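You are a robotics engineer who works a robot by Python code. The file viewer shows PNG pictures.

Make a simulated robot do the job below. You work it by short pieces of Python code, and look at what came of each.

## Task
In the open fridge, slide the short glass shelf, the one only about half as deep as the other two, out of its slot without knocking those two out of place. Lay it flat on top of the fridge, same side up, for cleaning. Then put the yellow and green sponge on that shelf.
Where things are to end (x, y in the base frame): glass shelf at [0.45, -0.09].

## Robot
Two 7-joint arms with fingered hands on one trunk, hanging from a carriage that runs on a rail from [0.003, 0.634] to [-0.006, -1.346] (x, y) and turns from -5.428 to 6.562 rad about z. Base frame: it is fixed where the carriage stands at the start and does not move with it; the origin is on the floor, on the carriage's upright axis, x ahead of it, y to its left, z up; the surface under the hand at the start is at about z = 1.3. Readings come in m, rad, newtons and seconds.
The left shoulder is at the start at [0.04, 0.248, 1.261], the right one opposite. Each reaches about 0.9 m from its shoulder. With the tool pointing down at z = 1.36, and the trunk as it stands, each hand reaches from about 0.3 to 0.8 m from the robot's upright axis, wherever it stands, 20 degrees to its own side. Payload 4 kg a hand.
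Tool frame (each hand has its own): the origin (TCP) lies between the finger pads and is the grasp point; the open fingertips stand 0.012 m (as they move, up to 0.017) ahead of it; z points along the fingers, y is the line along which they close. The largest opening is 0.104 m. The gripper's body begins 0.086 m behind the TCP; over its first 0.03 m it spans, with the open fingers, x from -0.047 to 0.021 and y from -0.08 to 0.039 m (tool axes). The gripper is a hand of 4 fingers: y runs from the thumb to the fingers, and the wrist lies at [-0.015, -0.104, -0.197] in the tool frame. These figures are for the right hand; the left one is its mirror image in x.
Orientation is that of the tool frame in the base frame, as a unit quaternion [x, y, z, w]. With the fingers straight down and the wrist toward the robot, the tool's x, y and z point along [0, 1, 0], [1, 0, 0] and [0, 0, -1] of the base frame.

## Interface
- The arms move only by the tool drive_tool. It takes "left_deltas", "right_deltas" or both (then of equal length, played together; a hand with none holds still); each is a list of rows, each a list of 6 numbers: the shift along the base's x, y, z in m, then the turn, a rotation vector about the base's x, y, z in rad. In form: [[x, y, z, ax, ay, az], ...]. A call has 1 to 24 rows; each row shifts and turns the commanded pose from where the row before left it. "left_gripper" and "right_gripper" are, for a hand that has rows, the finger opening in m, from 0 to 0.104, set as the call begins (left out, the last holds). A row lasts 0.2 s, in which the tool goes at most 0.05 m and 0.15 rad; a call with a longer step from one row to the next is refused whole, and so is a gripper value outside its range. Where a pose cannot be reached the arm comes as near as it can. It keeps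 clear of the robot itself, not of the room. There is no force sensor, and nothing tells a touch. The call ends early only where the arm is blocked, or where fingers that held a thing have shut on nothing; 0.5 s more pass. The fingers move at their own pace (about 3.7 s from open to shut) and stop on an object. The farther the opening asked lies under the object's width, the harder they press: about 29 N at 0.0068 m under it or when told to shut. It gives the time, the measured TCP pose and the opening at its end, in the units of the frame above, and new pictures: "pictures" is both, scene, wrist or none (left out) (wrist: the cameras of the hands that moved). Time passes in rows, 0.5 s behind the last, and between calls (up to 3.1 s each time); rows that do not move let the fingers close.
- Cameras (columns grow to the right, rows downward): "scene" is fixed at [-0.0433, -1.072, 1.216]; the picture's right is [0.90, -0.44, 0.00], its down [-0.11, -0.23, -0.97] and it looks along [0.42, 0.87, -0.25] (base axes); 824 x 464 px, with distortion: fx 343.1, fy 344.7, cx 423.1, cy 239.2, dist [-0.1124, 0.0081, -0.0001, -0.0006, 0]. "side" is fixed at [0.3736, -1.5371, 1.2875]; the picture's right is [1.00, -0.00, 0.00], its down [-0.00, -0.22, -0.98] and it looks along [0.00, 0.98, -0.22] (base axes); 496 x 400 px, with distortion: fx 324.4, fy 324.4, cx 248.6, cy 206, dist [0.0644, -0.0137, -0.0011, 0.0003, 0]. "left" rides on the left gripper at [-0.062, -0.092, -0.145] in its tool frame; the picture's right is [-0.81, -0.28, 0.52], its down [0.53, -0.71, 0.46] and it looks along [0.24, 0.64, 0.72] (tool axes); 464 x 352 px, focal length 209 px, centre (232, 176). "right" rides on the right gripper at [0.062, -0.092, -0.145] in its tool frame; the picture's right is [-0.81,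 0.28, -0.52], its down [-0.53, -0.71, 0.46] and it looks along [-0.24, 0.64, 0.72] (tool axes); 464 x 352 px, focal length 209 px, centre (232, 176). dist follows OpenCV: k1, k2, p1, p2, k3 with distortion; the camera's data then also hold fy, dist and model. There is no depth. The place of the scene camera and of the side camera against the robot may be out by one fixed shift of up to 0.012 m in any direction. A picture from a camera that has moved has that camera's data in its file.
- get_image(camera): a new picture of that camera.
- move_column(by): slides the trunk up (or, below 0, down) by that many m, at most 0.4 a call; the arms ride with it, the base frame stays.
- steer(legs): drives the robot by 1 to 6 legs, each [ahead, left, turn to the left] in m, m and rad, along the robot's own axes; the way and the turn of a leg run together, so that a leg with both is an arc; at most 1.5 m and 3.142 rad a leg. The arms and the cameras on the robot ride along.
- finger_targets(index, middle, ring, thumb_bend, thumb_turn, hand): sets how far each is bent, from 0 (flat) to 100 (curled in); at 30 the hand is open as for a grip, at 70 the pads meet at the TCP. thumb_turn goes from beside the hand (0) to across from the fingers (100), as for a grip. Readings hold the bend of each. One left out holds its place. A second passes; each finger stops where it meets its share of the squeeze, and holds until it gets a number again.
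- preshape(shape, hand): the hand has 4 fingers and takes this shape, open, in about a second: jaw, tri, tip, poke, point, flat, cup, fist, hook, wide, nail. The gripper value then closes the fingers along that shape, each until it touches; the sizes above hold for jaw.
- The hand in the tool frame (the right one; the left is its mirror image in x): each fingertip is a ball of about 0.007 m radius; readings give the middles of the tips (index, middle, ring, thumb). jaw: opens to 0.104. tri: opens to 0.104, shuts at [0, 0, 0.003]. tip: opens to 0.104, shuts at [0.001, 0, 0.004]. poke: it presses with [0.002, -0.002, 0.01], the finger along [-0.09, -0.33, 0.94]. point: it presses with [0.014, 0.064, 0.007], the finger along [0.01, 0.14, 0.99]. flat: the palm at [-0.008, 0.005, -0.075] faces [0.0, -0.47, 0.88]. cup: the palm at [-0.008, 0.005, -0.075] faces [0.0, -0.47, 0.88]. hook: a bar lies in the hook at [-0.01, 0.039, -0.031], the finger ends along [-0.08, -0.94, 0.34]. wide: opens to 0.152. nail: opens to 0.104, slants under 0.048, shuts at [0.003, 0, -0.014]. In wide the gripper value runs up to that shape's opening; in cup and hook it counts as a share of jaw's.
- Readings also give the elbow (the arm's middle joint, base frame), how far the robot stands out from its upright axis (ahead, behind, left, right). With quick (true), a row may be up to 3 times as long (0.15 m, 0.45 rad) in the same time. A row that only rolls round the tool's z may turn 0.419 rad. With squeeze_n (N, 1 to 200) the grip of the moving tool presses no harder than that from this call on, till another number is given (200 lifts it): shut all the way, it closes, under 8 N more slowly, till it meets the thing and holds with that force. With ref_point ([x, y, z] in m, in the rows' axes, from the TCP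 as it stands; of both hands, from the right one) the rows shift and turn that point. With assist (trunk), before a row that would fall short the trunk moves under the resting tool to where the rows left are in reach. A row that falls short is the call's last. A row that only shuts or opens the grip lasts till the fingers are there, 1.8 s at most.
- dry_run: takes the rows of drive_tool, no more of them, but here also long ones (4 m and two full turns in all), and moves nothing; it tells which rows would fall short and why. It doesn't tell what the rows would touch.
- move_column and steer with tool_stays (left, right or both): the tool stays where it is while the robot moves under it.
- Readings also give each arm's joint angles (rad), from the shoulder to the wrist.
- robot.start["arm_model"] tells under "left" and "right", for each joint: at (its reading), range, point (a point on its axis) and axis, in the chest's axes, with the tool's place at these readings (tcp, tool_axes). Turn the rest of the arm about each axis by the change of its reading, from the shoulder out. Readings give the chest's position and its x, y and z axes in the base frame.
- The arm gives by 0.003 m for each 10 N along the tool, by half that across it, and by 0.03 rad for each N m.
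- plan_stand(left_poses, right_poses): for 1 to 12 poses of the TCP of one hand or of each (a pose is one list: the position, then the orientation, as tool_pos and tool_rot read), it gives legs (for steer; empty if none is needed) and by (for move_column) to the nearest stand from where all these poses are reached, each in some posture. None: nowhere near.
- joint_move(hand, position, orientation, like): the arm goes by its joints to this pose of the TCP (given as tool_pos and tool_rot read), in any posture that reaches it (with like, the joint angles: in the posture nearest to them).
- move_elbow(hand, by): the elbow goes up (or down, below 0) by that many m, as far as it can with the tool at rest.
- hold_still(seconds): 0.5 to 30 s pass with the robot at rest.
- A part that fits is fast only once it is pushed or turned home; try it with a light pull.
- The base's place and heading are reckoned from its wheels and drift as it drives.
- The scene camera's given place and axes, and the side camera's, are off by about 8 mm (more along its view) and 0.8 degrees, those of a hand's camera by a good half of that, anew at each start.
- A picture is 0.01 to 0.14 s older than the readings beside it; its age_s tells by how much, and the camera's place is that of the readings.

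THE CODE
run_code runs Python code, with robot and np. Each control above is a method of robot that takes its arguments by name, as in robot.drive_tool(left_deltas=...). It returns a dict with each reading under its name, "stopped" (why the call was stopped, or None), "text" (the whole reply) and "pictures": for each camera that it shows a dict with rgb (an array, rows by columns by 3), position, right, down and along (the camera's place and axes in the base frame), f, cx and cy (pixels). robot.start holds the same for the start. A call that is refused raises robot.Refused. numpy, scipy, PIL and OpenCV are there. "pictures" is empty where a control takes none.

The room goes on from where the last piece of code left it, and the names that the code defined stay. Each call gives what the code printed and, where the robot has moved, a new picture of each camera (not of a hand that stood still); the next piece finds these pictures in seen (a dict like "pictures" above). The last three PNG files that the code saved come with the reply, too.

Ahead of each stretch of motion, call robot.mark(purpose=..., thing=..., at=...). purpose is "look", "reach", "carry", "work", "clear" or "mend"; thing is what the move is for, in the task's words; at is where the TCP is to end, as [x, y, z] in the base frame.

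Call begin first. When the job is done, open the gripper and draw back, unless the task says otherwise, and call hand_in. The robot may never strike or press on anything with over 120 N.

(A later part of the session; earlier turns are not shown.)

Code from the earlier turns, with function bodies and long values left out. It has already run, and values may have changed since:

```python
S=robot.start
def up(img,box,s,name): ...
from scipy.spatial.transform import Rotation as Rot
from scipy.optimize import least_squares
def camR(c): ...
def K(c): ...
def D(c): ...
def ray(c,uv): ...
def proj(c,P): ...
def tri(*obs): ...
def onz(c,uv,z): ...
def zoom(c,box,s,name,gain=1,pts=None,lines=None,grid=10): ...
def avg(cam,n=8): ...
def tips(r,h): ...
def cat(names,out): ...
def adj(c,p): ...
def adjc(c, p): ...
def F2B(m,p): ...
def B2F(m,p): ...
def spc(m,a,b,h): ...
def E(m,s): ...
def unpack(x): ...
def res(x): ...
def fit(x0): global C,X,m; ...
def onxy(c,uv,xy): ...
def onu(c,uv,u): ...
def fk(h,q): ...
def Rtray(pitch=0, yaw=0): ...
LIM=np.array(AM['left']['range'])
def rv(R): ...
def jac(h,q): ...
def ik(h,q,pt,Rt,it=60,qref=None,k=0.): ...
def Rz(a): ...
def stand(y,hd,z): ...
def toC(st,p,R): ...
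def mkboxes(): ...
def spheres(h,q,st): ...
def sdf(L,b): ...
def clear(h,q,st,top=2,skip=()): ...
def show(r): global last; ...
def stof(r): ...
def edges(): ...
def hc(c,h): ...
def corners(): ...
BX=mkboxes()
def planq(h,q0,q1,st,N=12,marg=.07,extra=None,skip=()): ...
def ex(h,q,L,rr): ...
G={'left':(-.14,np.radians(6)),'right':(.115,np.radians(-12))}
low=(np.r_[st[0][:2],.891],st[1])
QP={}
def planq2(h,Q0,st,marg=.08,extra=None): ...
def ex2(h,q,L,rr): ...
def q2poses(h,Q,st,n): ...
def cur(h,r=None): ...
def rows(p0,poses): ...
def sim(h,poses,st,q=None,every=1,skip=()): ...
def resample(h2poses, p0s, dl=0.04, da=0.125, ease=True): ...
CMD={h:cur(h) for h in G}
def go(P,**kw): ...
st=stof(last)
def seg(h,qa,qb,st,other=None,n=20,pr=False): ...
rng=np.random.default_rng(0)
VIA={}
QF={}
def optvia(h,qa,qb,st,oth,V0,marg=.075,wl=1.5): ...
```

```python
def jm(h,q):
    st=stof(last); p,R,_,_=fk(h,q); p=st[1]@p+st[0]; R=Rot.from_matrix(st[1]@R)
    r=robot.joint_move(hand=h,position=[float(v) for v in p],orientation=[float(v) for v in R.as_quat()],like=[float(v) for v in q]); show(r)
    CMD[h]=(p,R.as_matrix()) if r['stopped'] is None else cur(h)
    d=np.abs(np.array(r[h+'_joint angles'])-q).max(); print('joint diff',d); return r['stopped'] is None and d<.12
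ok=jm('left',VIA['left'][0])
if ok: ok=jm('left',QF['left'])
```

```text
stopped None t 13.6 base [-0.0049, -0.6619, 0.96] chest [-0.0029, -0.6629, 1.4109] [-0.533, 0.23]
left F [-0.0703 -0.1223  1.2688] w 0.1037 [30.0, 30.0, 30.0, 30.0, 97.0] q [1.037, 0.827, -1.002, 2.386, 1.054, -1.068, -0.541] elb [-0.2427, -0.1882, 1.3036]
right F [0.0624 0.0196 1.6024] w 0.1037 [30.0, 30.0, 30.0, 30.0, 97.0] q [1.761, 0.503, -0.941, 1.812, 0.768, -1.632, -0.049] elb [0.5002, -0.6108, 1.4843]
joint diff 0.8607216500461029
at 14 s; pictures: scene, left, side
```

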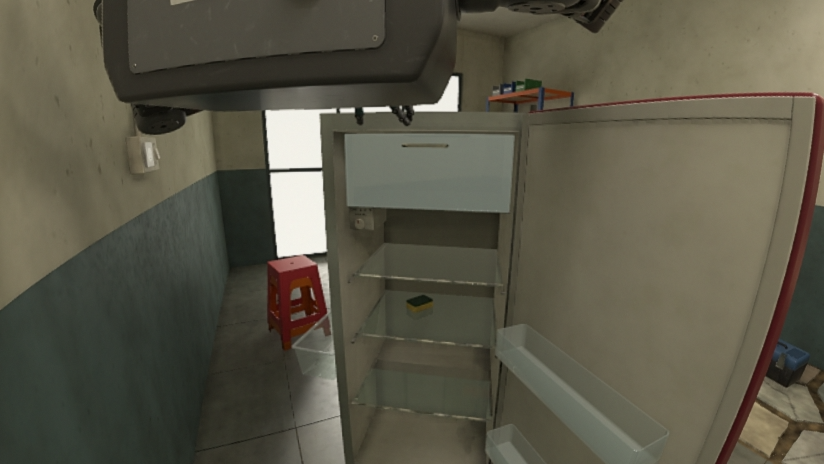

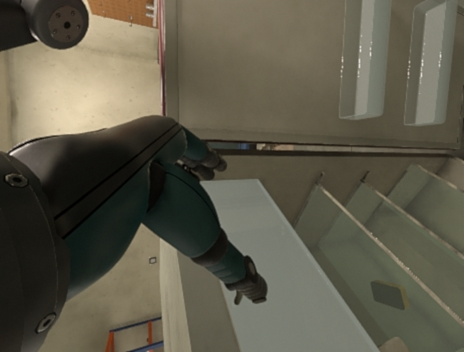

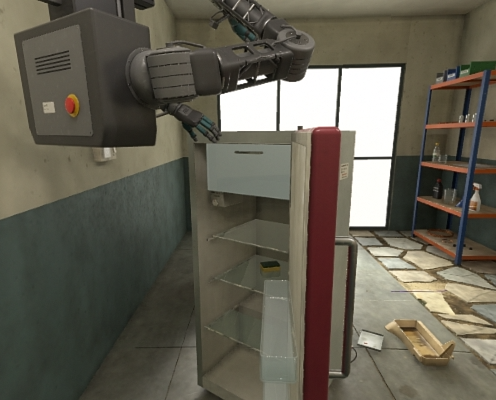

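```python
cl2=avg('left',5); T2=tips(last,'left'); sd2=avg('side',4); sc2=avg('scene',4)
def manifold(h,q,step=.05,n=60):
    q=np.array(q,float); p,R,_,_=fk(h,q); out=[q]
    for sg in(1,-1):
        qq=q.copy(); prev=None; L=[]
        for i in range(n):
            v=np.linalg.svd(jac(h,qq)[2])[2][-1]
            v=v*(np.sign(v[2])*sg if prev is None else np.sign(v@prev)); prev=v
            q2,e=ik(h,qq+step*v,p,R)
            if e>1e-4 or np.linalg.norm(q2-qq)<step*.3: break
            qq=q2; L.append(qq)
        out=out+L if sg==1 else L[::-1]+out
    return np.array(out)
q=np.array(last['left_joint angles']); M=manifold('left',q); mid=LIM.mean(1); rg=np.ptp(LIM,axis=1)
qprev=np.array([1.667, 0.511, -0.93, 1.826, 0.951, -1.583, -0.101])
for nm,c in dict(mid=((M-mid)**2).sum(1),midn=(((M-mid)/rg)**2).sum(1),prev=((M-qprev)**2).sum(1),start=((M-S['left_joint angles'])**2).sum(1),like=((M-VIA['left'][0])**2).sum(1),zero=(M**2).sum(1),mx=np.abs(M-qprev).max(1)).items(): print(nm,M[c.argmin()])
print(q); print(ik('left',qprev,*fk('left',q)[:2])); print(M[::6]); print(last['text'][:300])
```

```text
mid [ 0.9779  0.7993 -0.944   2.386   1.0433 -1.1079 -0.5669]
midn [ 1.0976  0.8512 -1.0615  2.386   1.0634 -1.0295 -0.516 ]
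prev [ 1.1594  0.8721 -1.1223  2.386   1.0716 -0.9922 -0.4918]
start [ 1.1284  0.8621 -1.0918  2.386   1.0676 -1.0107 -0.5038]
like [ 0.3428 -0.043  -0.3393  2.386   0.6058 -1.8251 -1.1975]
zero [ 0.6264  0.5096 -0.6025  2.386   0.9222 -1.4208 -0.7839]
mx [ 1.0976  0.8512 -1.0615  2.386   1.0634 -1.0295 -0.516 ]
[ 1.037  0.827 -1.002  2.386  1.054 -1.068 -0.541]
(array([ 1.0643,  0.8384, -1.0288,  2.386 ,  1.0584, -1.0504, -0.5296]), np.float64(1.477476770789208e-08))
[[ 2.5294  0.5935 -2.469   2.3857  0.4424 -0.2087  0.7493]
 [ 2.4822  0.6396 -2.4234  2.3857  0.6284 -0.2376  0.5301]
 [ 2.4142  0.6968 -2.3573  2.3858  0.7992 -0.2859  0.3157]
 [ 2.3112  0.7663 -2.2569  2.3858  0.9384 -0.3603  0.1186]
 [ 2.1668  0.8374 -2.1153  2.3858  1.029  -0.4565 -0.0421]
 [ 1.993   0.8932 -1.9444  2.3859  1.0757 -0.559  -0.162 ]
 [ 1.8047  0.9267 -1.7587  2.3859  1.0953 -0.6588 -0.2538]
 [ 1.6103  0.9374 -1.5669  2.386   1.0995 -0.7558 -0.3301]
 [ 1.4149  0.9256 -1.3741  2.386   1.0935 -0.8535 -0.3996]
 [ 1.2222  0.8899 -1.1842  2.386   1.0786 -0.9561 -0.4683]
 [ 1.037   0.827  -1.002   2.386   1.054  -1.068  -0.541 ]
 [ 0.8653  0.7334 -0.8339  2.386   1.0174 -1.1919 -0.6221]
 [ 0.7139  0.6083 -0.6867  2.386   0.9659 -1.3271 -0.7148]
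 [ 0.5869  0.4566 -0.5647  2.386   0.8974 -1.4678 -0.8208]
 [ 0.4838  0.2869 -0.4673  2.386   0.8108 -1.6057 -0.9407]
 [ 0.4005  0.108  -0.3907  2.386   0.7062 -1.7326 -1.075 ]
 [ 0.3323 -0.0731 -0.3302  2.386   0.5844 -1.8419 -1.2232]
 [ 0.2751 -0.2521 -0.282   2.386   0.4472 -1.9288 -1.384 ]]
time: 13.6
left_tool_pos: [0.225, -0.2936, 1.2688]
left_tool_rot: [0.861, 0.358, 0.333, -0.139]
left_gripper_width: 0.1037
left_shape: jaw
left_bend: [30.0, 30.0, 30.0, 30.0, 97.0]
left_fingertips: [[-0.0053, 0.058, 0.0029], [0.0111, 0.059, 0.0041], [0.028, 0.0601, 0.0002], [0.0003, -0.0589, 0.0019]
at 14 s; pictures: none, as the robot has not moved
```

```python
DATA=[('left',S['left_joint angles']),('right',S['right_joint angles']),('left',qprev),('right',[1.763, 0.501, -0.941, 1.81, 0.77, -1.632, -0.049]),('left',last['left_joint angles'])]
def swivel(h,q):
    p,R,P,A=fk(h,q); s=P[5]-P[1]; s/=np.linalg.norm(s); e=P[3]-P[1]; e-=s*(e@s); d=np.array([0,0,-1.]); d-=s*(d@s)
    return np.degrees(np.arctan2(np.cross(d,e)@s,d@e))*(1 if h=='left' else -1)
for h,q in DATA:
    q=np.array(q); M=manifold(h,q,.03,60); print(h,q,'swivel',swivel(h,q))
    mar=np.minimum(M-LIM[:,0],LIM[:,1]-M)+1e-4
    for nm,c in dict(mid=((M-mid)**2).sum(1),midn=(((M-mid)/rg)**2).sum(1),midn4=(((M-mid)/rg)**4).sum(1),start=((M-S[h+'_joint angles'])**2).sum(1),mar=-mar[:,[0,1,2,4,5,6]].min(1)).items(): print('  ',nm,M[c.argmin()])
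```

```text
left [ 2.178 -0.007 -0.616  0.468  0.658 -1.913  0.288] swivel 43.03005380788857
   mid [ 2.134  -0.1205 -0.1226  0.4679  0.1201 -1.9558  0.1766]
   midn [ 2.1557 -0.0454 -0.4374  0.468   0.4652 -1.9349  0.251 ]
   midn4 [ 2.2814  0.0768 -1.1633  0.468   1.2257 -1.8134  0.3635]
   start [ 2.178 -0.007 -0.616  0.468  0.658 -1.913  0.288]
   mar [ 2.445   0.0873 -1.8498  0.4679  1.9017 -1.6621  0.3645]
right [ 2.227  0.295 -0.796  0.593  0.89  -1.983  0.154] swivel 43.13489798091857
   mid [ 2.2021  0.2686 -0.6772  0.593   0.7672 -2.0071  0.1296]
   midn [ 2.2021  0.2686 -0.6772  0.593   0.7672 -2.0071  0.1296]
   midn4 [ 2.3276  0.3573 -1.188   0.593   1.2713 -1.8901  0.207 ]
   start [ 2.227  0.295 -0.796  0.593  0.89  -1.983  0.154]
   mar [ 2.5861  0.3436 -2.0643  0.5928  2.0591 -1.6664  0.1854]
left [ 1.667  0.511 -0.93   1.826  0.951 -1.583 -0.101] swivel 69.03949891383009
   mid [ 1.505   0.3754 -0.7198  1.826   0.7828 -1.7247 -0.2214]
   midn [ 1.6948  0.5284 -0.9647  1.826   0.9745 -1.5603 -0.0852]
   midn4 [ 1.9221  0.6253 -1.2397  1.826   1.1344 -1.3872  0.0133]
   start [ 1.5512  0.421  -0.7815  1.826   0.8375 -1.6826 -0.181 ]
   mar [ 2.1693  0.6626 -1.5303  1.826   1.2753 -1.2124  0.0826]
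right [ 1.763  0.501 -0.941  1.81   0.77  -1.632 -0.049] swivel 71.82522914382056
   mid [ 1.5699  0.3337 -0.6877  1.81    0.5504 -1.771  -0.2289]
   midn [ 1.7495  0.4922 -0.924   1.81    0.7574 -1.6415 -0.059 ]
   midn4 [ 2.0005  0.608  -1.2304  1.81    0.9513 -1.4708  0.0893]
   start [ 1.8047  0.526  -0.993   1.81    0.8067 -1.6029 -0.02  ]
   mar [ 2.2623  0.648  -1.5394  1.81    1.1054 -1.299   0.1944]
left [ 1.037  0.827 -1.002  2.386  1.054 -1.068 -0.541] swivel 68.088977402821
   mid [ 0.9663  0.7934 -0.9327  2.386   1.041  -1.1161 -0.5722]
   midn [ 1.0915  0.849  -1.0555  2.386   1.0625 -1.0332 -0.5185]
   midn4 [ 1.1657  0.8741 -1.1285  2.386   1.0723 -0.9885 -0.4894]
   start [ 1.1284  0.8621 -1.0918  2.386   1.0676 -1.0107 -0.5038]
   mar [ 1.4344  0.9278 -1.3933  2.386   1.0945 -0.8436 -0.3928]
at 14 s; pictures: none, as the robot has not moved
```

```python
def ikc(h,q,pt,Rt,it=150):
    q,e=ik(h,q,pt,Rt)
    for i in range(it):
        v=np.linalg.svd(jac(h,q)[2])[2][-1]; g=v@((q-mid)/rg**2)*12
        if abs(g)<2e-3: break
        q2,e2=ik(h,q-v*np.clip(g,-.1,.1),pt,Rt)
        if e2>max(1e-4,e): break
        q,e=q2,e2
    return q,e
KEY=[('pre',0,-.17,.39,.89,.1),('grasp',0,.08,.353,.89,0),('pull',0,-.05,.353,.89,-.1),('out',0,-.19,.353,.89,-.15),('left',-.06,-.2,.36,.89,-.15),('lift',-.06,-.2,.56,1.09,-.15),('up',-.03,-.19,1.31,1.635,-.25),('place',0,-.025,1.305,1.635,-.05)]
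def chk(y,hd,h,q0,g,key=KEY):
    q=np.array(q0,float)
    for nm,du,w,z,cz,pit in key:
        s=stand(y,hd,cz); q,e=ikc(h,q,*toC(s,F2B(m,[g[0]+du,w,z]),Rtray(pit,g[1]).as_matrix()))
        print(h,nm,q.round(2),round(e,3),'sw',round(swivel(h,q)),clear(h,q,s,skip=[('top','tip'),('freezer','tip')]))
for h in G:
    chk(-.662,.96,h,QF[h],G[h]); print()
    chk(-.662,.96,h,[-.5,0,-.4,1.9,2.3,.8,.9],G[h]); print()
```

```text
left pre [ 0.22  0.53 -1.36  1.87 -0.52 -1.35 -1.53] 0.0 sw 34 [(0.122, 'wall', 'elbow'), (0.185, 'lwall', 'thumb')]
left grasp [ 0.58  0.2  -1.26  1.03 -0.39 -0.86 -1.54] 0.0 sw 53 [(0.067, 'lwall', 'cam'), (0.165, 's2', 'thumb')]
left pull [ 0.3   0.35 -1.26  1.4  -0.71 -1.07 -1.41] 0.0 sw 41 [(0.1, 'lwall', 'tip'), (0.172, 'wall', 'upper')]
left out [-0.    0.42 -1.26  1.6  -1.03 -1.21 -1.34] 0.0 sw 17 [(0.115, 'wall', 'elbow'), (0.196, 'lwall', 'tip')]
left left [-0.06  0.59 -1.22  1.73 -1.03 -1.17 -1.3 ] 0.0 sw 23 [(0.065, 'wall', 'elbow'), (0.185, 'lwall', 'tip')]
left lift [-0.06  0.59 -1.22  1.73 -1.03 -1.17 -1.3 ] 0.0 sw 23 [(0.065, 'wall', 'elbow'), (0.185, 'lwall', 'tip')]
left up [ 0.    0.66 -1.21  2.29 -0.94 -1.46 -1.72] 0.0 sw 22 [(0.059, 'wall', 'elbow'), (0.178, 'lwall', 'tip')]
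left place [ 0.66  0.56 -1.33  1.99 -0.2  -1.48 -1.68] 0.0 sw 57 [(0.054, 'top', 'kn'), (0.093, 'lwall', 'tip')]

left pre [-0.31  0.26 -0.77  1.87  2.36  1.03  1.17] 0.0 sw -4 [(0.101, 'wall', 'elbow'), (0.185, 'lwall', 'thumb')]
left grasp [ 0.23 -0.12 -0.41  1.03  2.31  0.6   1.06] 0.0 sw -1 [(0.067, 'lwall', 'cam'), (0.165, 's2', 'thumb')]
left pull [-0.1   0.05 -0.61  1.4   2.07  0.71  1.36] 0.0 sw -1 [(0.1, 'lwall', 'tip'), (0.172, 'wall', 'upper')]
left out [-0.39  0.17 -0.73  1.6   1.76  0.82  1.63] 0.0 sw -18 [(0.108, 'wall', 'elbow'), (0.196, 'lwall', 'tip')]
left left [-0.46  0.33 -0.68  1.73  1.83  0.79  1.65] 0.0 sw -9 [(0.059, 'wall', 'elbow'), (0.185, 'lwall', 'tip')]
left lift [-0.46  0.33 -0.68  1.73  1.83  0.79  1.65] 0.0 sw -9 [(0.059, 'wall', 'elbow'), (0.185, 'lwall', 'tip')]
left up [-0.43  0.43 -0.82  2.29  2.04  1.11  1.21] 0.0 sw -5 [(0.041, 'wall', 'elbow'), (0.178, 'lwall', 'tip')]
left place [ 0.06  0.2  -0.71  1.99  2.6   1.25  0.88] 0.0 sw 13 [(0.054, 'top', 'kn'), (0.093, 'lwall', 'tip')]

right pre [ 0.19  0.67 -1.31  1.93 -0.5  -1.35 -1.46] 0.0 sw 42 [(0.005, 'bin1', 'upper'), (0.032, 'door', 'elbow')]
right grasp [ 0.57  0.3  -1.23  1.09 -0.36 -0.89 -1.5 ] 0.0 sw 57 [(0.023, 'bin1', 'upper'), (0.035, 'bin2', 'fore')]
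right pull [ 0.28  0.46 -1.22  1.46 -0.69 -1.09 -1.37] 0.0 sw 47 [(0.037, 'bin1', 'upper'), (0.04, 'bin2', 'fore')]
right out [-0.03  0.53 -1.21  1.67 -1.   -1.23 -1.27] 0.0 sw 24 [(0.056, 'bin1', 'upper'), (0.074, 'bin2', 'elbow')]
right left [-0.02  0.39 -1.25  1.61 -1.02 -1.3  -1.33] 0.0 sw 13 [(0.08, 'bin1', 'upper'), (0.083, 'bin2', 'elbow')]
right lift [-0.02  0.39 -1.25  1.61 -1.02 -1.3  -1.33] 0.0 sw 13 [(0.044, 'bin1', 'elbow'), (0.129, 'door', 'elbow')]
right up [-0.    0.6  -1.2   2.26 -0.96 -1.54 -1.71] 0.0 sw 19 [(0.077, 'door', 'elbow'), (0.204, 'top', 'kn')]
right place [ 0.61  0.68 -1.27  2.05 -0.19 -1.48 -1.64] 0.0 sw 60 [(0.05, 'top', 'kn'), (0.055, 'door', 'elbow')]

right pre [-0.35  0.36 -0.69  1.93  2.41  1.04  1.23] 0.0 sw 4 [(0.09, 'bin2', 'thumb'), (0.106, 'bin1', 'upper')]
right grasp [ 0.21 -0.04 -0.38  1.09  2.36  0.64  1.09] 0.0 sw 4 [(0.076, 'bin2', 'cam'), (0.077, 'door', 'cam')]
right pull [-0.13  0.13 -0.55  1.46  2.12  0.73  1.39] 0.0 sw 4 [(0.061, 'bin2', 'cam'), (0.115, 'door', 'tip')]
right out [-0.43  0.25 -0.65  1.67  1.81  0.83  1.67] 0.0 sw -11 [(0.1, 'bin2', 'thumb'), (0.125, 'bin3', 'tip')]
right left [-0.42  0.14 -0.73  1.61  1.75  0.91  1.65] 0.0 sw -22 [(0.127, 'bin1', 'upper'), (0.16, 'bin2', 'thumb')]
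right lift [-0.42  0.14 -0.73  1.61  1.75  0.91  1.65] 0.0 sw -22 [(0.148, 'bin2', 'tip'), (0.163, 'bin1', 'upper')]
right up [-0.44  0.35 -0.81  2.26  1.98  1.17  1.22] 0.0 sw -9 [(0.188, 'door', 'tip'), (0.204, 'top', 'kn')]
right place [ 0.02  0.29 -0.62  2.05  2.64  1.26  0.92] 0.0 sw 18 [(0.05, 'top', 'kn'), (0.1, 'freezer', 'kn')]
at 14 s; pictures: none, as the robot has not moved
```

```python
def Rsp(pitch,roll,sa=None):
    sa=m['sa'] if sa is None else sa
    d=np.array([np.cos(sa),np.sin(sa),0]); y=np.array([-np.sin(sa),np.cos(sa),0]); z=d*np.cos(pitch)-np.array([0,0,1])*np.sin(pitch)
    R=np.array([np.cross(y,z),y,z]).T
    return Rz(m['yaw'])@Rot.from_rotvec(d*roll).as_matrix()@R
SP=F2B(m,spc(m,0,0,.6))
for y,hd in[(-.662,.96),(-.56,.96),(-.52,.96),(-.6,.6),(-.56,.7),(-.6,1.3),(-.56,1.2)]:
    for h,q0,R in[('left',[.8,0,-.3,1,2.4,.8,-.6],Rsp(.7,.2)),('right',[.8,0,-.3,1,2.4,.8,2.3],Rsp(.66,0))]:
        s=stand(y,hd,.89); q,e=ikc(h,q0,*toC(s,SP,R)); print(y,hd,h,q.round(2),round(e,3),round(swivel(h,q)),clear(h,q,s,top=3,skip=[('s2','tip'),('s2','thumb'),('s2','kn')]))
st=stof(last); QS={}
for h in G:
    QS[h],e=ikc(h,[-.5,0,-.4,1.9,2.3,.8,.9],*toC(low,F2B(m,[G[h][0],-.15,.39]),Rtray(0.1,G[h][1]).as_matrix())); print(QS[h])
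```

```text
-0.662 0.96 left [ 1.17 -0.25 -0.13  0.23  2.17  0.54 -1.07] 0.072 1 [(0.034, 's1', 'cam'), (0.035, 'lwall', 'kn'), (0.046, 's2', 'hand')]
-0.662 0.96 right [ 1.22 -0.32  0.3   0.23  2.36  0.5   2.5 ] 0.109 -23 [(0.022, 's1', 'fore'), (0.032, 's2', 'cam'), (0.061, 'bin1', 'elbow')]
-0.56 0.96 left [ 0.92 -0.39 -0.23  0.58  2.15  0.71 -1.11] 0.0 -3 [(0.035, 's2', 'hand'), (0.045, 's1', 'cam'), (0.053, 'lwall', 'fore')]
-0.56 0.96 right [ 0.9  -0.4   0.07  0.77  2.59  0.65  2.29] 0.0 -18 [(0.027, 's1', 'wrist'), (0.031, 's2', 'cam'), (0.088, 'back', 'tip')]
-0.52 0.96 left [ 0.79 -0.4  -0.33  0.79  2.2   0.81 -1.17] 0.0 -2 [(0.035, 's2', 'hand'), (0.042, 'lwall', 'fore'), (0.045, 's1', 'cam')]
-0.52 0.96 right [ 0.72 -0.34 -0.07  1.07  2.74  0.78  2.22] 0.0 -12 [(0.027, 's1', 'wrist'), (0.031, 's2', 'cam'), (0.088, 'back', 'tip')]
-0.6 0.6 left [ 0.7   0.2  -0.41  1.16  2.63  0.98 -1.17] 0.0 25 [(0.011, 'lwall', 'fore'), (0.035, 's2', 'hand'), (0.045, 's1', 'cam')]
-0.6 0.6 right [ 1.29 -0.4   0.06  0.03  2.41  0.43  2.61] 0.283 170 [(0.003, 'rwall', 'thumb'), (0.021, 's2', 'cam'), (0.026, 'bin1', 'fore')]
-0.56 0.7 left [ 0.71  0.04 -0.46  1.13  2.54  1.   -1.17] 0.0 20 [(0.008, 'lwall', 'fore'), (0.035, 's2', 'hand'), (0.045, 's1', 'cam')]
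-0.56 0.7 right [ 1.28 -0.4   0.09  0.05  2.37  0.4   2.62] 0.162 168 [(0.018, 's2', 'cam'), (0.022, 's1', 'fore'), (0.06, 'bin1', 'elbow')]
-0.6 1.3 left [ 1.25 -0.4  -0.38  0.03  2.17  0.56 -0.88] 0.291 -166 [(-0.046, 'lwall', 'wrist'), (0.048, 's1', 'cam'), (0.07, 's2', 'hand')]
-0.6 1.3 right [ 0.75 -0.18  0.23  1.12  2.67  0.79  2.2 ] 0.0 -17 [(0.027, 's1', 'wrist'), (0.031, 's2', 'cam'), (0.088, 'back', 'tip')]
-0.56 1.2 left [ 1.2  -0.4  -0.52  0.08  2.24  0.61 -0.82] 0.222 -159 [(-0.047, 'lwall', 'fore'), (0.03, 's2', 'hand'), (0.057, 's1', 'fore')]
-0.56 1.2 right [ 0.68 -0.18  0.05  1.21  2.74  0.84  2.24] 0.0 -10 [(0.027, 's1', 'wrist'), (0.031, 's2', 'cam'), (0.088, 'back', 'tip')]
[-0.2632  0.2462 -0.7613  1.838   2.3953  1.0283  1.1461]
[-0.3015  0.3441 -0.6802  1.9001  2.4419  1.0388  1.2079]
at 14 s; pictures: none, as the robot has not moved
```

```python
def planq3(h,Q0,st,others,marg=.075,wc=6,mo=.06,skip=()):
    q0,q1=Q0[0],Q0[-1]; OS=[spheres('left' if h=='right' else 'right',o,st) for o in others]
    trunk=(st[0]+[0,0,.25],st[1],np.array([.1,.15,.4]))
    cache={}
    def per(i,q):
        key=(i,q.tobytes())
        if key not in cache:
            L,rr,n=spheres(h,q,st); d=np.min([sdf(L,b)-(.02 if k=='door' else 0) for k,b in BX.items()],0)-rr; L2,r2,_=OS[i]
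            v=np.linalg.svd(jac(h,q)[2])[2][-1]
            cache[key]=(np.r_[15*np.maximum(0,marg-d),15*np.maximum(0,mo-(np.linalg.norm(L[:,None]-L2[None],axis=2)-rr[:,None]-r2[None]).min(1)),15*np.maximum(0,.03-(sdf(L,trunk)-rr))[1:],
              5*np.maximum(0,LIM[:,0]+.2-q),5*np.maximum(0,q-LIM[:,1]+.15),wc*v*(v@((q-mid)/rg**2))*12],L[-2])
        return cache[key]
    def f(x):
        Q=np.vstack([q0,x.reshape(-1,7),q1]); o=[per(i,q) for i,q in enumerate(Q)]
        return np.concatenate([np.diff(Q,axis=0).ravel(),2*np.diff(Q,2,axis=0).ravel(),4*np.diff([a[1] for a in o],axis=0).ravel()]+[a[0] for a in o])
    o=least_squares(f,(Q0[1:-1]).ravel(),max_nfev=60); print('cost',o.cost); return np.vstack([q0,o.x.reshape(-1,7),q1])
N=14
Ql=np.linspace(last['left_joint angles'],QS['left'],N+1); Qr=np.linspace(last['right_joint angles'],QS['right'],N+1); Qr[1:-1,3]=2.3
Ql=planq3('left',Ql,st,[last['right_joint angles']]*(N+1),wc=2); Qr=planq3('right',Qr,st,Ql,wc=2)
Ql=planq3('left',Ql,st,Qr,wc=2)
for h,Q in(('left',Ql),('right',Qr)):
    for q in Q: print(h,q.round(2),B2F(m,st[1]@fk(h,q)[0]+st[0]).round(3),clear(h,q,st))
def sim2(h,poses,st,q=None,every=3,it=1,skip=(),pr=True):
    q=np.array(last[h+'_joint angles'] if q is None else q); out=[]
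    for i,(p,R) in enumerate(poses):
        q,e=ikc(h,q,*toC(st,p,R),it=it); out.append(q)
        if pr and(i%every==every-1 or i==len(poses)-1): print(h,it,i,B2F(m,p).round(3),q.round(2),round(e,3),clear(h,q,st,skip=skip))
    return np.array(out)
P=resample({'left':q2poses('left',Ql,st,60),'right':q2poses('right',Qr,st,60)},CMD); print(len(P['left']))
for h in G:
    for it in(0,30): sim2(h,P[h],st,it=it,every=4)
```

```text
.71  0.29 -1.04  1.72  0.99 -1.34  0.12] [-0.121 -0.007  1.525] [(0.111, 'door', 'elbow'), (0.2, 'top', 'thumb')]
right [ 1.65  0.18 -1.07  1.66  1.09 -1.18  0.2 ] [-0.203 -0.038  1.488] [(0.105, 'door', 'elbow'), (0.165, 'top', 'thumb')]
right [ 1.56  0.09 -1.09  1.6   1.18 -1.    0.27] [-0.275 -0.077  1.452] [(0.096, 'door', 'elbow'), (0.147, 'top', 'thumb')]
right [ 1.41  0.01 -1.1   1.57  1.26 -0.82  0.35] [-0.332 -0.118  1.421] [(0.088, 'door', 'elbow'), (0.145, 'top', 'fore')]
right [ 1.21 -0.02 -1.11  1.57  1.34 -0.62  0.43] [-0.359 -0.146  1.389] [(0.087, 'door', 'elbow'), (0.119, 'top', 'fore')]
right [ 0.98  0.02 -1.11  1.62  1.42 -0.42  0.51] [-0.354 -0.157  1.358] [(0.091, 'door', 'elbow'), (0.102, 'lwall', 'palm')]
right [ 0.75  0.1  -1.11  1.71  1.49 -0.21  0.59] [-0.325 -0.158  1.323] [(0.074, 'lwall', 'kn'), (0.074, 'top', 'kn')]
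right [ 0.52  0.21 -1.09  1.81  1.57 -0.    0.67] [-0.276 -0.151  1.284] [(0.074, 'lwall', 'kn'), (0.074, 'top', 'kn')]
right [ 0.31  0.31 -1.06  1.89  1.68  0.21  0.76] [-0.211 -0.132  1.233] [(0.07, 'top', 'tip'), (0.071, 'lwall', 'tip')]
right [ 0.14  0.38 -0.97  1.93  1.82  0.43  0.85] [-0.126 -0.092  1.185] [(0.08, 'freezer', 'tip'), (0.091, 'top', 'tip')]
right [-0.03  0.41 -0.88  1.93  2.    0.64  0.96] [-0.033 -0.075  1.095] [(0.078, 'freezer', 'tip'), (0.116, 'door', 'elbow')]
right [-0.18  0.39 -0.79  1.92  2.22  0.84  1.08] [ 0.046 -0.097  0.998] [(0.142, 'door', 'elbow'), (0.151, 'freezer', 'tip')]
right [-0.3   0.34 -0.68  1.9   2.44  1.04  1.21] [ 0.116 -0.151  0.91 ] [(0.101, 'bin1', 'tip'), (0.153, 'door', 'thumb')]
47
left 0 3 [-0.053 -0.13   1.238] [ 0.89  0.84 -0.96  2.33  1.14 -0.9  -0.42] 0.0 [(0.101, 'top', 'tip'), (0.124, 'wall', 'elbow')]
left 0 7 [-0.034 -0.135  1.205] [ 0.7   0.84 -0.92  2.24  1.25 -0.67 -0.26] 0.0 [(0.09, 'top', 'tip'), (0.107, 'wall', 'elbow')]
left 0 11 [-0.025 -0.133  1.17 ] [ 0.5   0.82 -0.88  2.14  1.35 -0.45 -0.1 ] 0.0 [(0.071, 'top', 'kn'), (0.092, 'wall', 'elbow')]
left 0 15 [-0.028 -0.116  1.138] [ 0.33  0.77 -0.84  2.05  1.46 -0.26  0.06] 0.0 [(0.082, 'wall', 'elbow'), (0.083, 'top', 'kn')]
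left 0 19 [-0.037 -0.1    1.108] [ 0.18  0.71 -0.8   1.96  1.54 -0.08  0.22] 0.0 [(0.077, 'freezer', 'tip'), (0.077, 'wall', 'elbow')]
left 0 23 [-0.051 -0.091  1.072] [-0.08  0.49 -0.59  1.89  1.38 -0.08  0.51] 0.0 [(0.074, 'freezer', 'tip'), (0.084, 'wall', 'elbow')]
left 0 27 [-0.07  -0.089  1.032] [-0.32  0.16 -0.35  1.84  1.21 -0.16  0.73] 0.0 [(0.079, 'freezer', 'tip'), (0.116, 'lwall', 'kn')]
left 0 31 [-0.091 -0.096  0.993] [-0.48 -0.18 -0.17  1.82  1.06 -0.23  0.92] 0.0 [(0.121, 'freezer', 'tip'), (0.123, 'lwall', 'kn')]
left 0 35 [-0.11  -0.109  0.962] [-0.56 -0.4  -0.08  1.82  0.75 -0.22  1.34] 0.0 [(0.13, 'lwall', 'tip'), (0.161, 'thermo', 'tip')]
left 0 39 [-0.124 -0.123  0.939] [-0.61 -0.4  -0.14  1.82 -0.3  -0.21  2.65] 0.007 [(0.141, 'lwall', 'tip'), (0.172, 'wall', 'upper')]
left 0 43 [-0.135 -0.14   0.919] [-0.65 -0.4  -0.12  1.84 -0.58 -0.31  3.  ] 0.074 [(0.153, 'lwall', 'tip'), (0.172, 'wall', 'upper')]
left 0 46 [-0.139 -0.151  0.91 ] [-0.66 -0.4  -0.09  1.85 -0.61 -0.36  3.  ] 0.13 [(0.163, 'lwall', 'tip'), (0.172, 'wall', 'upper')]
left 30 3 [-0.053 -0.13   1.238] [ 0.96  0.87 -1.03  2.33  1.15 -0.85 -0.4 ] 0.0 [(0.101, 'top', 'tip'), (0.12, 'wall', 'elbow')]
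left 30 7 [-0.034 -0.135  1.205] [ 0.78  0.88 -1.01  2.24  1.26 -0.61 -0.23] 0.0 [(0.09, 'top', 'tip'), (0.104, 'wall', 'elbow')]
left 30 11 [-0.025 -0.133  1.17 ] [ 0.6   0.86 -1.    2.14  1.36 -0.38 -0.06] 0.0 [(0.071, 'top', 'kn'), (0.091, 'wall', 'elbow')]
left 30 15 [-0.028 -0.116  1.138] [ 0.44  0.83 -0.97  2.05  1.47 -0.17  0.1 ] 0.0 [(0.081, 'wall', 'elbow'), (0.083, 'top', 'kn')]
left 30 19 [-0.037 -0.1    1.108] [ 0.28  0.77 -0.92  1.96  0.87 -0.    0.95] 0.0 [(0.076, 'wall', 'elbow'), (0.077, 'freezer', 'tip')]
left 30 23 [-0.051 -0.091  1.072] [-0.04  0.55 -0.66  1.89  0.9  -0.02  1.04] 0.0 [(0.074, 'freezer', 'tip'), (0.079, 'wall', 'elbow')]
left 30 27 [-0.07  -0.089  1.032] [-0.28  0.26 -0.44  1.84  0.82 -0.07  1.22] 0.0 [(0.079, 'freezer', 'tip'), (0.104, 'wall', 'elbow')]
left 30 31 [-0.091 -0.096  0.993] [-0.44 -0.04 -0.27  1.82  0.65 -0.12  1.45] 0.0 [(0.121, 'freezer', 'tip'), (0.123, 'lwall', 'kn')]
left 30 35 [-0.11  -0.109  0.962] [-0.55 -0.32 -0.14  1.82  0.48 -0.17  1.68] 0.0 [(0.13, 'lwall', 'tip'), (0.161, 'thermo', 'tip')]
left 30 39 [-0.124 -0.123  0.939] [-0.6  -0.4  -0.15  1.82 -0.35 -0.21  2.71] 0.001 [(0.142, 'lwall', 'tip'), (0.172, 'wall', 'upper')]
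left 30 43 [-0.135 -0.14   0.919] [-0.65 -0.4  -0.12  1.84 -0.58 -0.31  3.  ] 0.074 [(0.153, 'lwall', 'tip'), (0.172, 'wall', 'upper')]
left 30 46 [-0.139 -0.151  0.91 ] [-0.66 -0.4  -0.09  1.85 -0.61 -0.36  3.  ] 0.13 [(0.163, 'lwall', 'tip'), (0.172, 'wall', 'upper')]
right 0 3 [-0.049  0.01   1.557] [ 1.68  0.34 -0.93  1.76  0.85 -1.51  0.01] 0.0 [(0.099, 'door', 'elbow'), (0.202, 'rwall', 'elbow')]
right 0 7 [-0.185 -0.031  1.496] [ 1.54  0.12 -0.91  1.67  0.95 -1.34  0.1 ] 0.0 [(0.086, 'door', 'elbow'), (0.165, 'top', 'elbow')]
right 0 11 [-0.293 -0.089  1.444] [ 1.34 -0.06 -0.9   1.59  1.04 -1.14  0.19] 0.0 [(0.098, 'door', 'elbow'), (0.146, 'top', 'elbow')]
right 0 15 [-0.353 -0.138  1.401] [ 1.08 -0.16 -0.88  1.56  1.13 -0.92  0.28] 0.0 [(0.131, 'top', 'fore'), (0.133, 'door', 'elbow')]
right 0 19 [-0.357 -0.156  1.363] [ 0.76 -0.16 -0.85  1.61  1.22 -0.72  0.36] 0.0 [(0.108, 'lwall', 'hand'), (0.108, 'top', 'hand')]
right 0 23 [-0.322 -0.158  1.321] [ 0.43 -0.11 -0.8   1.72  1.32 -0.54  0.44] 0.0 [(0.073, 'lwall', 'kn'), (0.073, 'top', 'kn')]
right 0 27 [-0.258 -0.147  1.269] [ 0.09 -0.04 -0.73  1.84  1.42 -0.36  0.52] 0.0 [(0.073, 'top', 'kn'), (0.076, 'lwall', 'kn')]
right 0 31 [-0.172 -0.113  1.212] [-0.17 -0.04 -0.6   1.91  1.42 -0.2   0.72] 0.0 [(0.07, 'top', 'tip'), (0.079, 'lwall', 'tip')]
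right 0 35 [-0.073 -0.078  1.138] [-0.43 -0.27 -0.34  1.93  1.18 -0.21  1.02] 0.0 [(0.073, 'freezer', 'tip'), (0.134, 'top', 'thumb')]
right 0 39 [ 0.012 -0.083  1.042] [-0.56 -0.4  -0.19  1.92  0.4  -0.17  1.95] 0.007 [(0.108, 'freezer', 'tip'), (0.185, 'top', 'thumb')]
right 0 43 [ 0.081 -0.121  0.952] [-0.62 -0.4  -0.1   1.91 -0.47 -0.31  3.  ] 0.047 [(0.129, 'bin1', 'kn'), (0.145, 'door', 'tip')]
right 0 46 [ 0.116 -0.151  0.91 ] [-0.63 -0.4   0.01  1.91 -0.52 -0.4   3.  ] 0.115 [(0.053, 'bin1', 'tip'), (0.105, 'door', 'tip')]
right 30 3 [-0.049  0.01   1.557] [ 1.74  0.38 -1.01  1.76  0.91 -1.46  0.06] 0.0 [(0.115, 'door', 'elbow'), (0.219, 'rwall', 'elbow')]
right 30 7 [-0.185 -0.031  1.496] [ 1.67  0.21 -1.07  1.67  1.08 -1.21  0.18] 0.0 [(0.108, 'door', 'elbow'), (0.172, 'top', 'thumb')]
right 30 11 [-0.293 -0.089  1.444] [ 1.53  0.06 -1.1   1.59  1.21 -0.95  0.3 ] 0.0 [(0.094, 'door', 'elbow'), (0.147, 'lwall', 'thumb')]
right 30 15 [-0.353 -0.138  1.401] [ 1.3  -0.01 -1.11  1.56  1.32 -0.69  0.4 ] 0.0 [(0.085, 'door', 'elbow'), (0.125, 'top', 'fore')]
right 30 19 [-0.357 -0.156  1.363] [ 1.03  0.02 -1.12  1.61  1.41 -0.44  0.5 ] 0.0 [(0.089, 'door', 'elbow'), (0.108, 'lwall', 'hand')]
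right 30 23 [-0.322 -0.158  1.321] [ 0.74  0.12 -1.11  1.72  1.5  -0.19  0.6 ] 0.0 [(0.073, 'lwall', 'kn'), (0.073, 'top', 'kn')]
right 30 27 [-0.258 -0.147  1.269] [ 0.39  0.21 -1.02  1.84  1.07 -0.    1.17] 0.0 [(0.073, 'top', 'kn'), (0.076, 'lwall', 'kn')]
right 30 31 [-0.172 -0.113  1.212] [-0.06  0.11 -0.72  1.91  1.01 -0.03  1.27] 0.0 [(0.07, 'top', 'tip'), (0.079, 'lwall', 'tip')]
right 30 35 [-0.073 -0.078  1.138] [-0.37 -0.14 -0.42  1.93  0.77 -0.09  1.53] 0.0 [(0.073, 'freezer', 'tip'), (0.134, 'top', 'thumb')]
right 30 39 [ 0.012 -0.083  1.042] [-0.56 -0.4  -0.2   1.92  0.34 -0.16  2.02] 0.002 [(0.106, 'freezer', 'tip'), (0.183, 'top', 'thumb')]
right 30 43 [ 0.081 -0.121  0.952] [-0.62 -0.4  -0.1   1.91 -0.47 -0.31  3.  ] 0.047 [(0.129, 'bin1', 'kn'), (0.145, 'door', 'tip')]
right 30 46 [ 0.116 -0.151  0.91 ] [-0.63 -0.4   0.01  1.91 -0.52 -0.4   3.  ] 0.115 [(0.053, 'bin1', 'tip'), (0.105, 'door', 'tip')]
at 14 s; pictures: none, as the robot has not moved
```

```python
def planq4(h,Q0,st,others,side,marg=.07,wc=2,mo=.06,wl=5):
    q0,q1=Q0[0],Q0[-1]; OS=[spheres('left' if h=='right' else 'right',o,st) for o in others]
    trunk=(st[0]+[0,0,.25],st[1],np.array([.1,.15,.4])); cache={}
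    def per(i,q):
        key=(i,q.tobytes())
        if key not in cache:
            L,rr,n=spheres(h,q,st); d=np.min([sdf(L,b)-(.01 if k=='door' else 0) for k,b in BX.items()],0)-rr; L2,r2,_=OS[i]
            v=np.linalg.svd(jac(h,q)[2])[2][-1]
            cache[key]=(np.r_[15*np.maximum(0,marg-d),15*np.maximum(0,mo-(np.linalg.norm(L[:,None]-L2[None],axis=2)-rr[:,None]-r2[None]).min(1)),15*np.maximum(0,.03-(sdf(L,trunk)-rr))[1:],
              5*np.maximum(0,LIM[:,0]+.25-q),5*np.maximum(0,q-LIM[:,1]+.15),wc*v*(v@((q-mid)/rg**2))*12,4*np.exp(-(q[5]/.4)**2)*max(0,.75-side*(q[4]-np.pi/2))],L[-2])
        return cache[key]
    def f(x):
        Q=np.vstack([q0,x.reshape(-1,7),q1]); o=[per(i,q) for i,q in enumerate(Q)]
        return np.concatenate([np.diff(Q,axis=0).ravel(),3*np.diff(Q,2,axis=0).ravel(),wl*np.diff([a[1] for a in o],axis=0).ravel()]+[a[0] for a in o])
    o=least_squares(f,(Q0[1:-1]).ravel(),max_nfev=40); print('cost',o.cost); return np.vstack([q0,o.x.reshape(-1,7),q1])
def summ(h,Qs,st,skip=()):
    best={}
    for d,k,nn in sorted(sum([clear(h,q,st,top=3,skip=skip) for q in Qs],[])): best.setdefault(k,(d,nn))
    return list(best.items())[:4],Qs[-1].round(2),np.abs(np.diff(Qs,axis=0)).max().round(2)
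def mutual(Qa,Qb,st):
    o=[]
    for a,b in zip(Qa,Qb):
        L,r,_=spheres('left',a,st); L2,r2,_=spheres('right',b,st); o.append((np.linalg.norm(L[:,None]-L2[None],axis=2)-r[:,None]-r2[None]).min())
    return min(o)
SOL={}
for side in(1,):
    a,b=Ql.copy(),Qr.copy(); a[3:-1,4]=np.pi/2+.8*side; b[4:-1,4]=np.pi/2+.8*side
    a=planq4('left',a,st,b,side); b=planq4('right',b,st,a,side)
    P=resample({'left':q2poses('left',a,st,60),'right':q2poses('right',b,st,60)},CMD,dl=.045,da=.135); SOL[side]=(a,b,P); print(side,len(P['left']))
    for h,Q in(('left',a),('right',b)):
        for q in Q[::2]: print(h,q.round(2),B2F(m,st[1]@fk(h,q)[0]+st[0]).round(3))
    for it in(0,1,30):
        o={h:sim2(h,P[h],st,it=it,pr=False) for h in G}
        for h in G: print(it,h,summ(h,o[h],st))
        print(mutual(o['left'],o['right'],st))
```

```text
cost 1.3666430202212914
cost 2.605618427711096
1 50
left [ 1.04  0.83 -1.    2.39  1.05 -1.07 -0.54] [-0.068 -0.124  1.267]
left [ 0.87  0.86 -0.94  2.2   1.39 -0.96  0.  ] [-0.069 -0.14   1.213]
left [ 0.62  0.85 -0.87  2.    1.68 -0.87  0.53] [-0.069 -0.144  1.16 ]
left [ 0.33  0.79 -0.82  1.84  1.95 -0.73  1.  ] [-0.063 -0.143  1.097]
left [ 0.09  0.68 -0.82  1.77  2.18 -0.45  1.35] [-0.049 -0.137  1.035]
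left [-0.05  0.58 -0.86  1.76  2.3   0.06  1.5 ] [-0.07  -0.117  0.959]
left [-0.15  0.45 -0.85  1.78  2.34  0.59  1.39] [-0.114 -0.121  0.917]
left [-0.26  0.25 -0.76  1.84  2.4   1.03  1.15] [-0.139 -0.151  0.91 ]
right [ 1.76  0.5  -0.94  1.81  0.77 -1.63 -0.05] [0.066 0.019 1.602]
right [ 1.71  0.3  -0.99  1.62  1.2  -1.44  0.31] [-0.1   -0.015  1.515]
right [ 1.49  0.12 -1.01  1.48  1.58 -1.22  0.66] [-0.237 -0.1    1.431]
right [ 1.03  0.07 -1.01  1.52  1.89 -0.95  0.99] [-0.291 -0.171  1.358]
right [ 0.54  0.22 -0.99  1.72  2.13 -0.6   1.28] [-0.252 -0.171  1.288]
right [ 0.22  0.39 -0.93  1.88  2.28 -0.09  1.45] [-0.158 -0.1    1.191]
right [-0.03  0.45 -0.85  1.93  2.34  0.53  1.4 ] [-0.015 -0.068  1.05 ]
right [-0.3   0.34 -0.68  1.9   2.44  1.04  1.21] [ 0.116 -0.151  0.91 ]
0 left ([('top', (0.062, 'palm')), ('wall', (0.068, 'elbow')), ('lwall', (0.076, 'cam')), ('freezer', (0.12, 'kn'))], array([-0.2 ,  0.31, -0.84,  1.84,  2.43,  1.08,  1.22]), np.float64(0.1))
0 right ([('bin1', (0.053, 'tip')), ('top', (0.054, 'wrist')), ('lwall', (0.071, 'palm')), ('door', (0.081, 'elbow'))], array([-0.63, -0.4 ,  0.01,  1.91, -0.52, -0.4 ,  3.  ]), np.float64(0.34))
0.04304615775321597
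1 left ([('top', (0.062, 'palm')), ('wall', (0.069, 'elbow')), ('lwall', (0.076, 'cam')), ('freezer', (0.12, 'kn'))], array([-0.26,  0.25, -0.76,  1.84,  2.4 ,  1.03,  1.15]), np.float64(0.18))
1 right ([('top', (0.054, 'wrist')), ('door', (0.055, 'elbow')), ('lwall', (0.071, 'palm')), ('freezer', (0.084, 'tip'))], array([-0.3 ,  0.35, -0.68,  1.9 ,  2.44,  1.04,  1.21]), np.float64(0.2))
0.04304492901201137
30 left ([('top', (0.062, 'palm')), ('wall', (0.069, 'elbow')), ('lwall', (0.076, 'cam')), ('freezer', (0.12, 'kn'))], array([-0.26,  0.25, -0.76,  1.84,  2.4 ,  1.03,  1.15]), np.float64(0.21))
30 right ([('top', (0.054, 'wrist')), ('door', (0.06, 'elbow')), ('lwall', (0.071, 'palm')), ('freezer', (0.084, 'tip'))], array([-0.3 ,  0.35, -0.68,  1.9 ,  2.44,  1.04,  1.21]), np.float64(0.23))
0.04305267241672494
at 14 s; pictures: none, as the robot has not moved
```

```python
PA={h:P[h][:22] for h in G}
d=robot.dry_run(**{h+'_deltas':rows(CMD[h],PA[h]) for h in G}); print(d['text'][:400])
if 'every row is in reach' in d['text']:
    for it in(0,1,30):
        for h in G: print(it,h,sim2(h,PA[h],st,it=it,pr=False)[-1])
    r=go(PA)
```

```text
every row is in reach
left fingertips at the last pose, as now bent (base frame): [[0.263, -0.29, 1.09], [0.256, -0.294, 1.075], [0.246, -0.294, 1.061], [0.174, -0.338, 1.15]]
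right fingertips at the last pose, as now bent (base frame): [[0.007, -0.144, 1.373], [0.012, -0.145, 1.357], [0.022, -0.146, 1.343], [0.042, -0.255, 1.393]]
0 left [ 0.4361  0.8232 -0.8535  1.8789  1.8807 -0.7755  0.8469]
0 right [ 0.9543 -0.1495 -0.6962  1.4843  1.4444 -1.3331  0.9011]
1 left [ 0.4229  0.8152 -0.8359  1.8788  1.8682 -0.7862  0.8517]
1 right [ 1.2025  0.0654 -1.0242  1.4843  1.8115 -1.0294  0.8823]
30 left [ 0.4214  0.8143 -0.834   1.8788  1.8668 -0.7874  0.8522]
30 right [ 1.2025  0.0654 -1.0242  1.4843  1.8115 -1.0294  0.8823]
stopped None t 18.5 base [-0.0049, -0.6619, 0.96] chest [-0.0028, -0.6627, 1.4113] [-0.533, 0.23]
left F [-0.066  -0.1426  1.1176] w 0.1037 [30.0, 30.0, 30.0, 30.0, 97.0] q [0.414, 0.808, -0.831, 1.88, 1.864, -0.785, 0.855] elb [-0.298, -0.2683, 1.2012]
right F [-0.287  -0.1556  1.3801] w 0.1037 [30.0, 30.0, 30.0, 30.0, 97.0] q [1.075, -0.019, -0.862, 1.494, 1.63, -1.171, 0.909] elb [0.3667, -0.5112, 1.276]
left err [ 0.0004 -0.0008  0.0002] [-0.008 -0.002  0.006]
right err [ 0.0007  0.0007 -0.0003] [ 0.002 -0.001  0.   ]
at 19 s; pictures: scene, right, left, side
```

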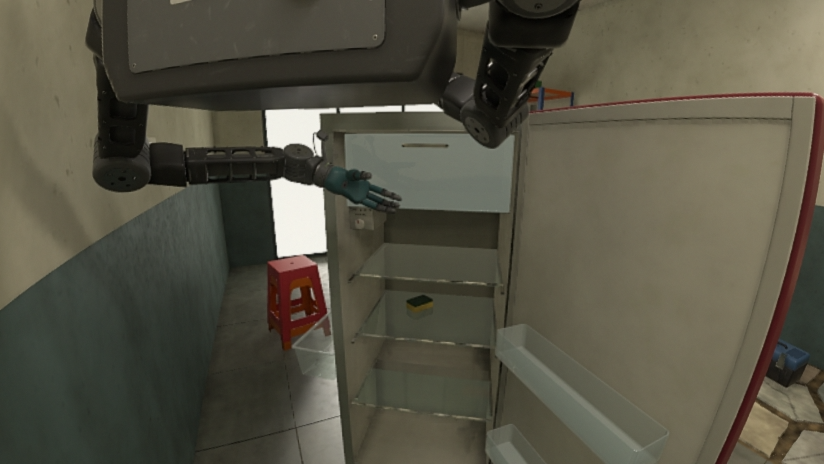

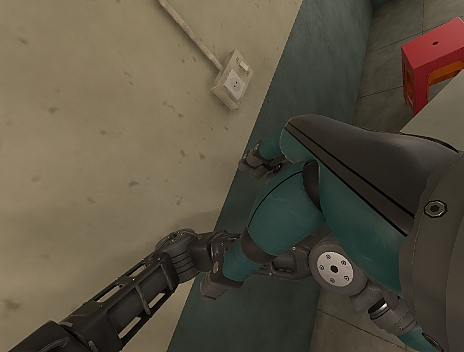

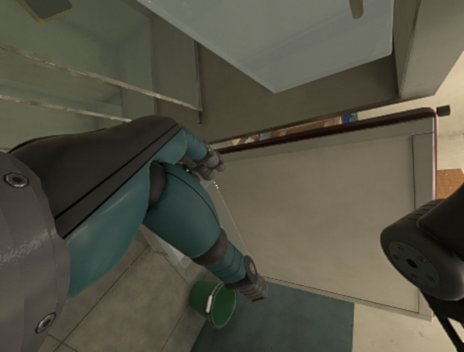

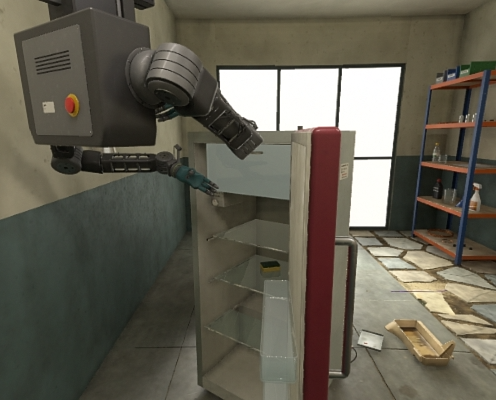

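```python
sc3=avg('scene',4); sd3=avg('side',4); T3=tips(last,'left')
print('bucket',onz(hc(seen['left'],'left'),(205,295),0.05))
def sim3(h,poses,st,k,q=None):
    q=np.array(last[h+'_joint angles'] if q is None else q); out=[]
    for p,R in poses:
        v=np.linalg.svd(jac(h,q)[2])[2][-1]; q=q-v*np.clip(k*12*v@((q-mid)/rg**2),-.1,.1)
        q,e=ik(h,q,*toC(st,p,R)); out.append(q)
    return np.array(out)
for k in(.05,.1,.2,.3,.5):
    print(k,sim3('right',PA['right'],st,k,q=[1.761,0.503,-0.941,1.812,0.768,-1.632,-0.049])[-1])
PB={h:P[h][22:] for h in G}
for k in(0,.05,.1,.2,1):
    o={h:sim3(h,PB[h],st,k) for h in G}
    for h in G: print(k,h,summ(h,o[h],st))
    print(mutual(o['left'],o['right'],st))
print(sim3('right',PB['right'],st,.15))
```

```text
bucket [ 0.558 -1.553  0.05 ]
0.05 [ 1.0657 -0.0355 -0.8484  1.4843  1.6153 -1.1856  0.9074]
0.1 [ 1.1261  0.0137 -0.9272  1.4843  1.7028 -1.1135  0.9004]
0.2 [ 1.1737  0.0471 -0.9878  1.4843  1.7705 -1.0603  0.8903]
0.3 [ 1.1876  0.0561 -1.0055  1.4843  1.7903 -1.0452  0.8866]
0.5 [ 1.1955  0.061  -1.0153  1.4843  1.8014 -1.0369  0.8844]
0 left ([('wall', (0.068, 'elbow')), ('lwall', (0.076, 'cam')), ('top', (0.086, 'cam')), ('freezer', (0.13, 'cam'))], array([-0.17,  0.33, -0.87,  1.84,  2.44,  1.1 ,  1.24]), np.float64(0.1))
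0 right ([('bin1', (0.053, 'tip')), ('top', (0.054, 'wrist')), ('lwall', (0.071, 'palm')), ('freezer', (0.084, 'tip'))], array([-0.63, -0.4 ,  0.01,  1.91, -0.52, -0.4 ,  3.  ]), np.float64(0.39))
0.04304673325239531
0.05 left ([('wall', (0.068, 'elbow')), ('lwall', (0.076, 'cam')), ('top', (0.086, 'cam')), ('freezer', (0.13, 'cam'))], array([-0.16,  0.34, -0.89,  1.84,  2.45,  1.11,  1.26]), np.float64(0.11))
0.05 right ([('door', (0.046, 'elbow')), ('top', (0.054, 'wrist')), ('lwall', (0.071, 'palm')), ('freezer', (0.084, 'tip'))], array([-0.08,  0.54, -0.96,  1.9 ,  2.55,  1.2 ,  1.44]), np.float64(0.18))
0.04304770810382177
0.1 left ([('wall', (0.068, 'elbow')), ('lwall', (0.076, 'cam')), ('top', (0.086, 'cam')), ('freezer', (0.13, 'cam'))], array([-0.16,  0.34, -0.88,  1.84,  2.45,  1.11,  1.25]), np.float64(0.12))
0.1 right ([('top', (0.054, 'wrist')), ('door', (0.057, 'elbow')), ('lwall', (0.071, 'palm')), ('freezer', (0.084, 'tip'))], array([-0.15,  0.49, -0.87,  1.9 ,  2.51,  1.15,  1.37]), np.float64(0.16))
0.04304821986465957
0.2 left ([('wall', (0.068, 'elbow')), ('lwall', (0.076, 'cam')), ('top', (0.086, 'cam')), ('freezer', (0.13, 'cam'))], array([-0.19,  0.31, -0.84,  1.84,  2.43,  1.09,  1.22]), np.float64(0.13))
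0.2 right ([('top', (0.054, 'wrist')), ('door', (0.059, 'elbow')), ('lwall', (0.071, 'palm')), ('freezer', (0.084, 'tip'))], array([-0.2 ,  0.44, -0.8 ,  1.9 ,  2.49,  1.12,  1.32]), np.float64(0.15))
0.0430485619811145
1 left ([('wall', (0.069, 'elbow')), ('lwall', (0.076, 'cam')), ('top', (0.086, 'cam')), ('freezer', (0.13, 'cam'))], array([-0.26,  0.25, -0.77,  1.84,  2.4 ,  1.03,  1.15]), np.float64(0.2))
1 right ([('door', (0.045, 'elbow')), ('top', (0.054, 'wrist')), ('lwall', (0.071, 'palm')), ('freezer', (0.084, 'tip'))], array([-0.29,  0.36, -0.69,  1.9 ,  2.45,  1.05,  1.22]), np.float64(0.2))
0.04304848569914107
[[ 1.0265 -0.0105 -0.8835  1.4975  1.689  -1.1174  0.9526]
 [ 0.9728  0.0069 -0.9007  1.5143  1.7426 -1.0644  0.997 ]
 [ 0.9163  0.0264 -0.9154  1.5344  1.7933 -1.012   1.0403]
 [ 0.8575  0.0477 -0.9277  1.5575  1.8411 -0.9598  1.0826]
 [ 0.7968  0.0705 -0.9377  1.5833  1.8863 -0.9072  1.1243]
 [ 0.7347  0.0947 -0.9452  1.6112  1.9288 -0.8538  1.1654]
 [ 0.6715  0.12   -0.9503  1.6408  1.9687 -0.7991  1.2062]
 [ 0.6079  0.1463 -0.9524  1.6716  2.0057 -0.7421  1.2468]
 [ 0.5445  0.1736 -0.9512  1.7028  2.0395 -0.6821  1.2875]
 [ 0.4823  0.2014 -0.9465  1.7336  2.0696 -0.6183  1.3286]
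 [ 0.4221  0.2295 -0.9382  1.7635  2.0953 -0.5496  1.3705]
 [ 0.3642  0.2582 -0.9272  1.7921  2.1149 -0.4741  1.4128]
 [ 0.3098  0.2867 -0.9158  1.8194  2.1275 -0.391   1.4569]
 [ 0.2601  0.3159 -0.9061  1.8452  2.1315 -0.2977  1.5029]
 [ 0.2188  0.3471 -0.9019  1.8689  2.127  -0.1924  1.5519]
 [ 0.1915  0.3838 -0.9094  1.8897  2.1171 -0.0711  1.6042]
 [ 0.1854  0.4295 -0.937   1.907   2.1146  0.0699  1.6534]
 [ 0.1937  0.4779 -0.9792  1.9198  2.1405  0.2207  1.677 ]
 [ 0.1883  0.5123 -1.0067  1.9275  2.1894  0.3565  1.6618]
 [ 0.163   0.5312 -1.0133  1.9303  2.2388  0.4743  1.6286]
 [ 0.125   0.5396 -1.0064  1.9298  2.2826  0.5816  1.5902]
 [ 0.0802  0.5395 -0.9908  1.9272  2.3221  0.683   1.5507]
 [ 0.032   0.5328 -0.9693  1.9236  2.3595  0.7805  1.511 ]
 [-0.0177  0.5213 -0.9437  1.919   2.396   0.8747  1.4715]
 [-0.0676  0.5064 -0.9147  1.9133  2.432   0.9653  1.4323]
 [-0.1174  0.4901 -0.883   1.9077  2.4682  1.0527  1.3933]
 [-0.1565  0.4746 -0.8536  1.9032  2.491   1.1088  1.3618]
 [-0.1828  0.4604 -0.8295  1.9001  2.4985  1.1313  1.3393]]
at 19 s; pictures: none, as the robot has not moved
```

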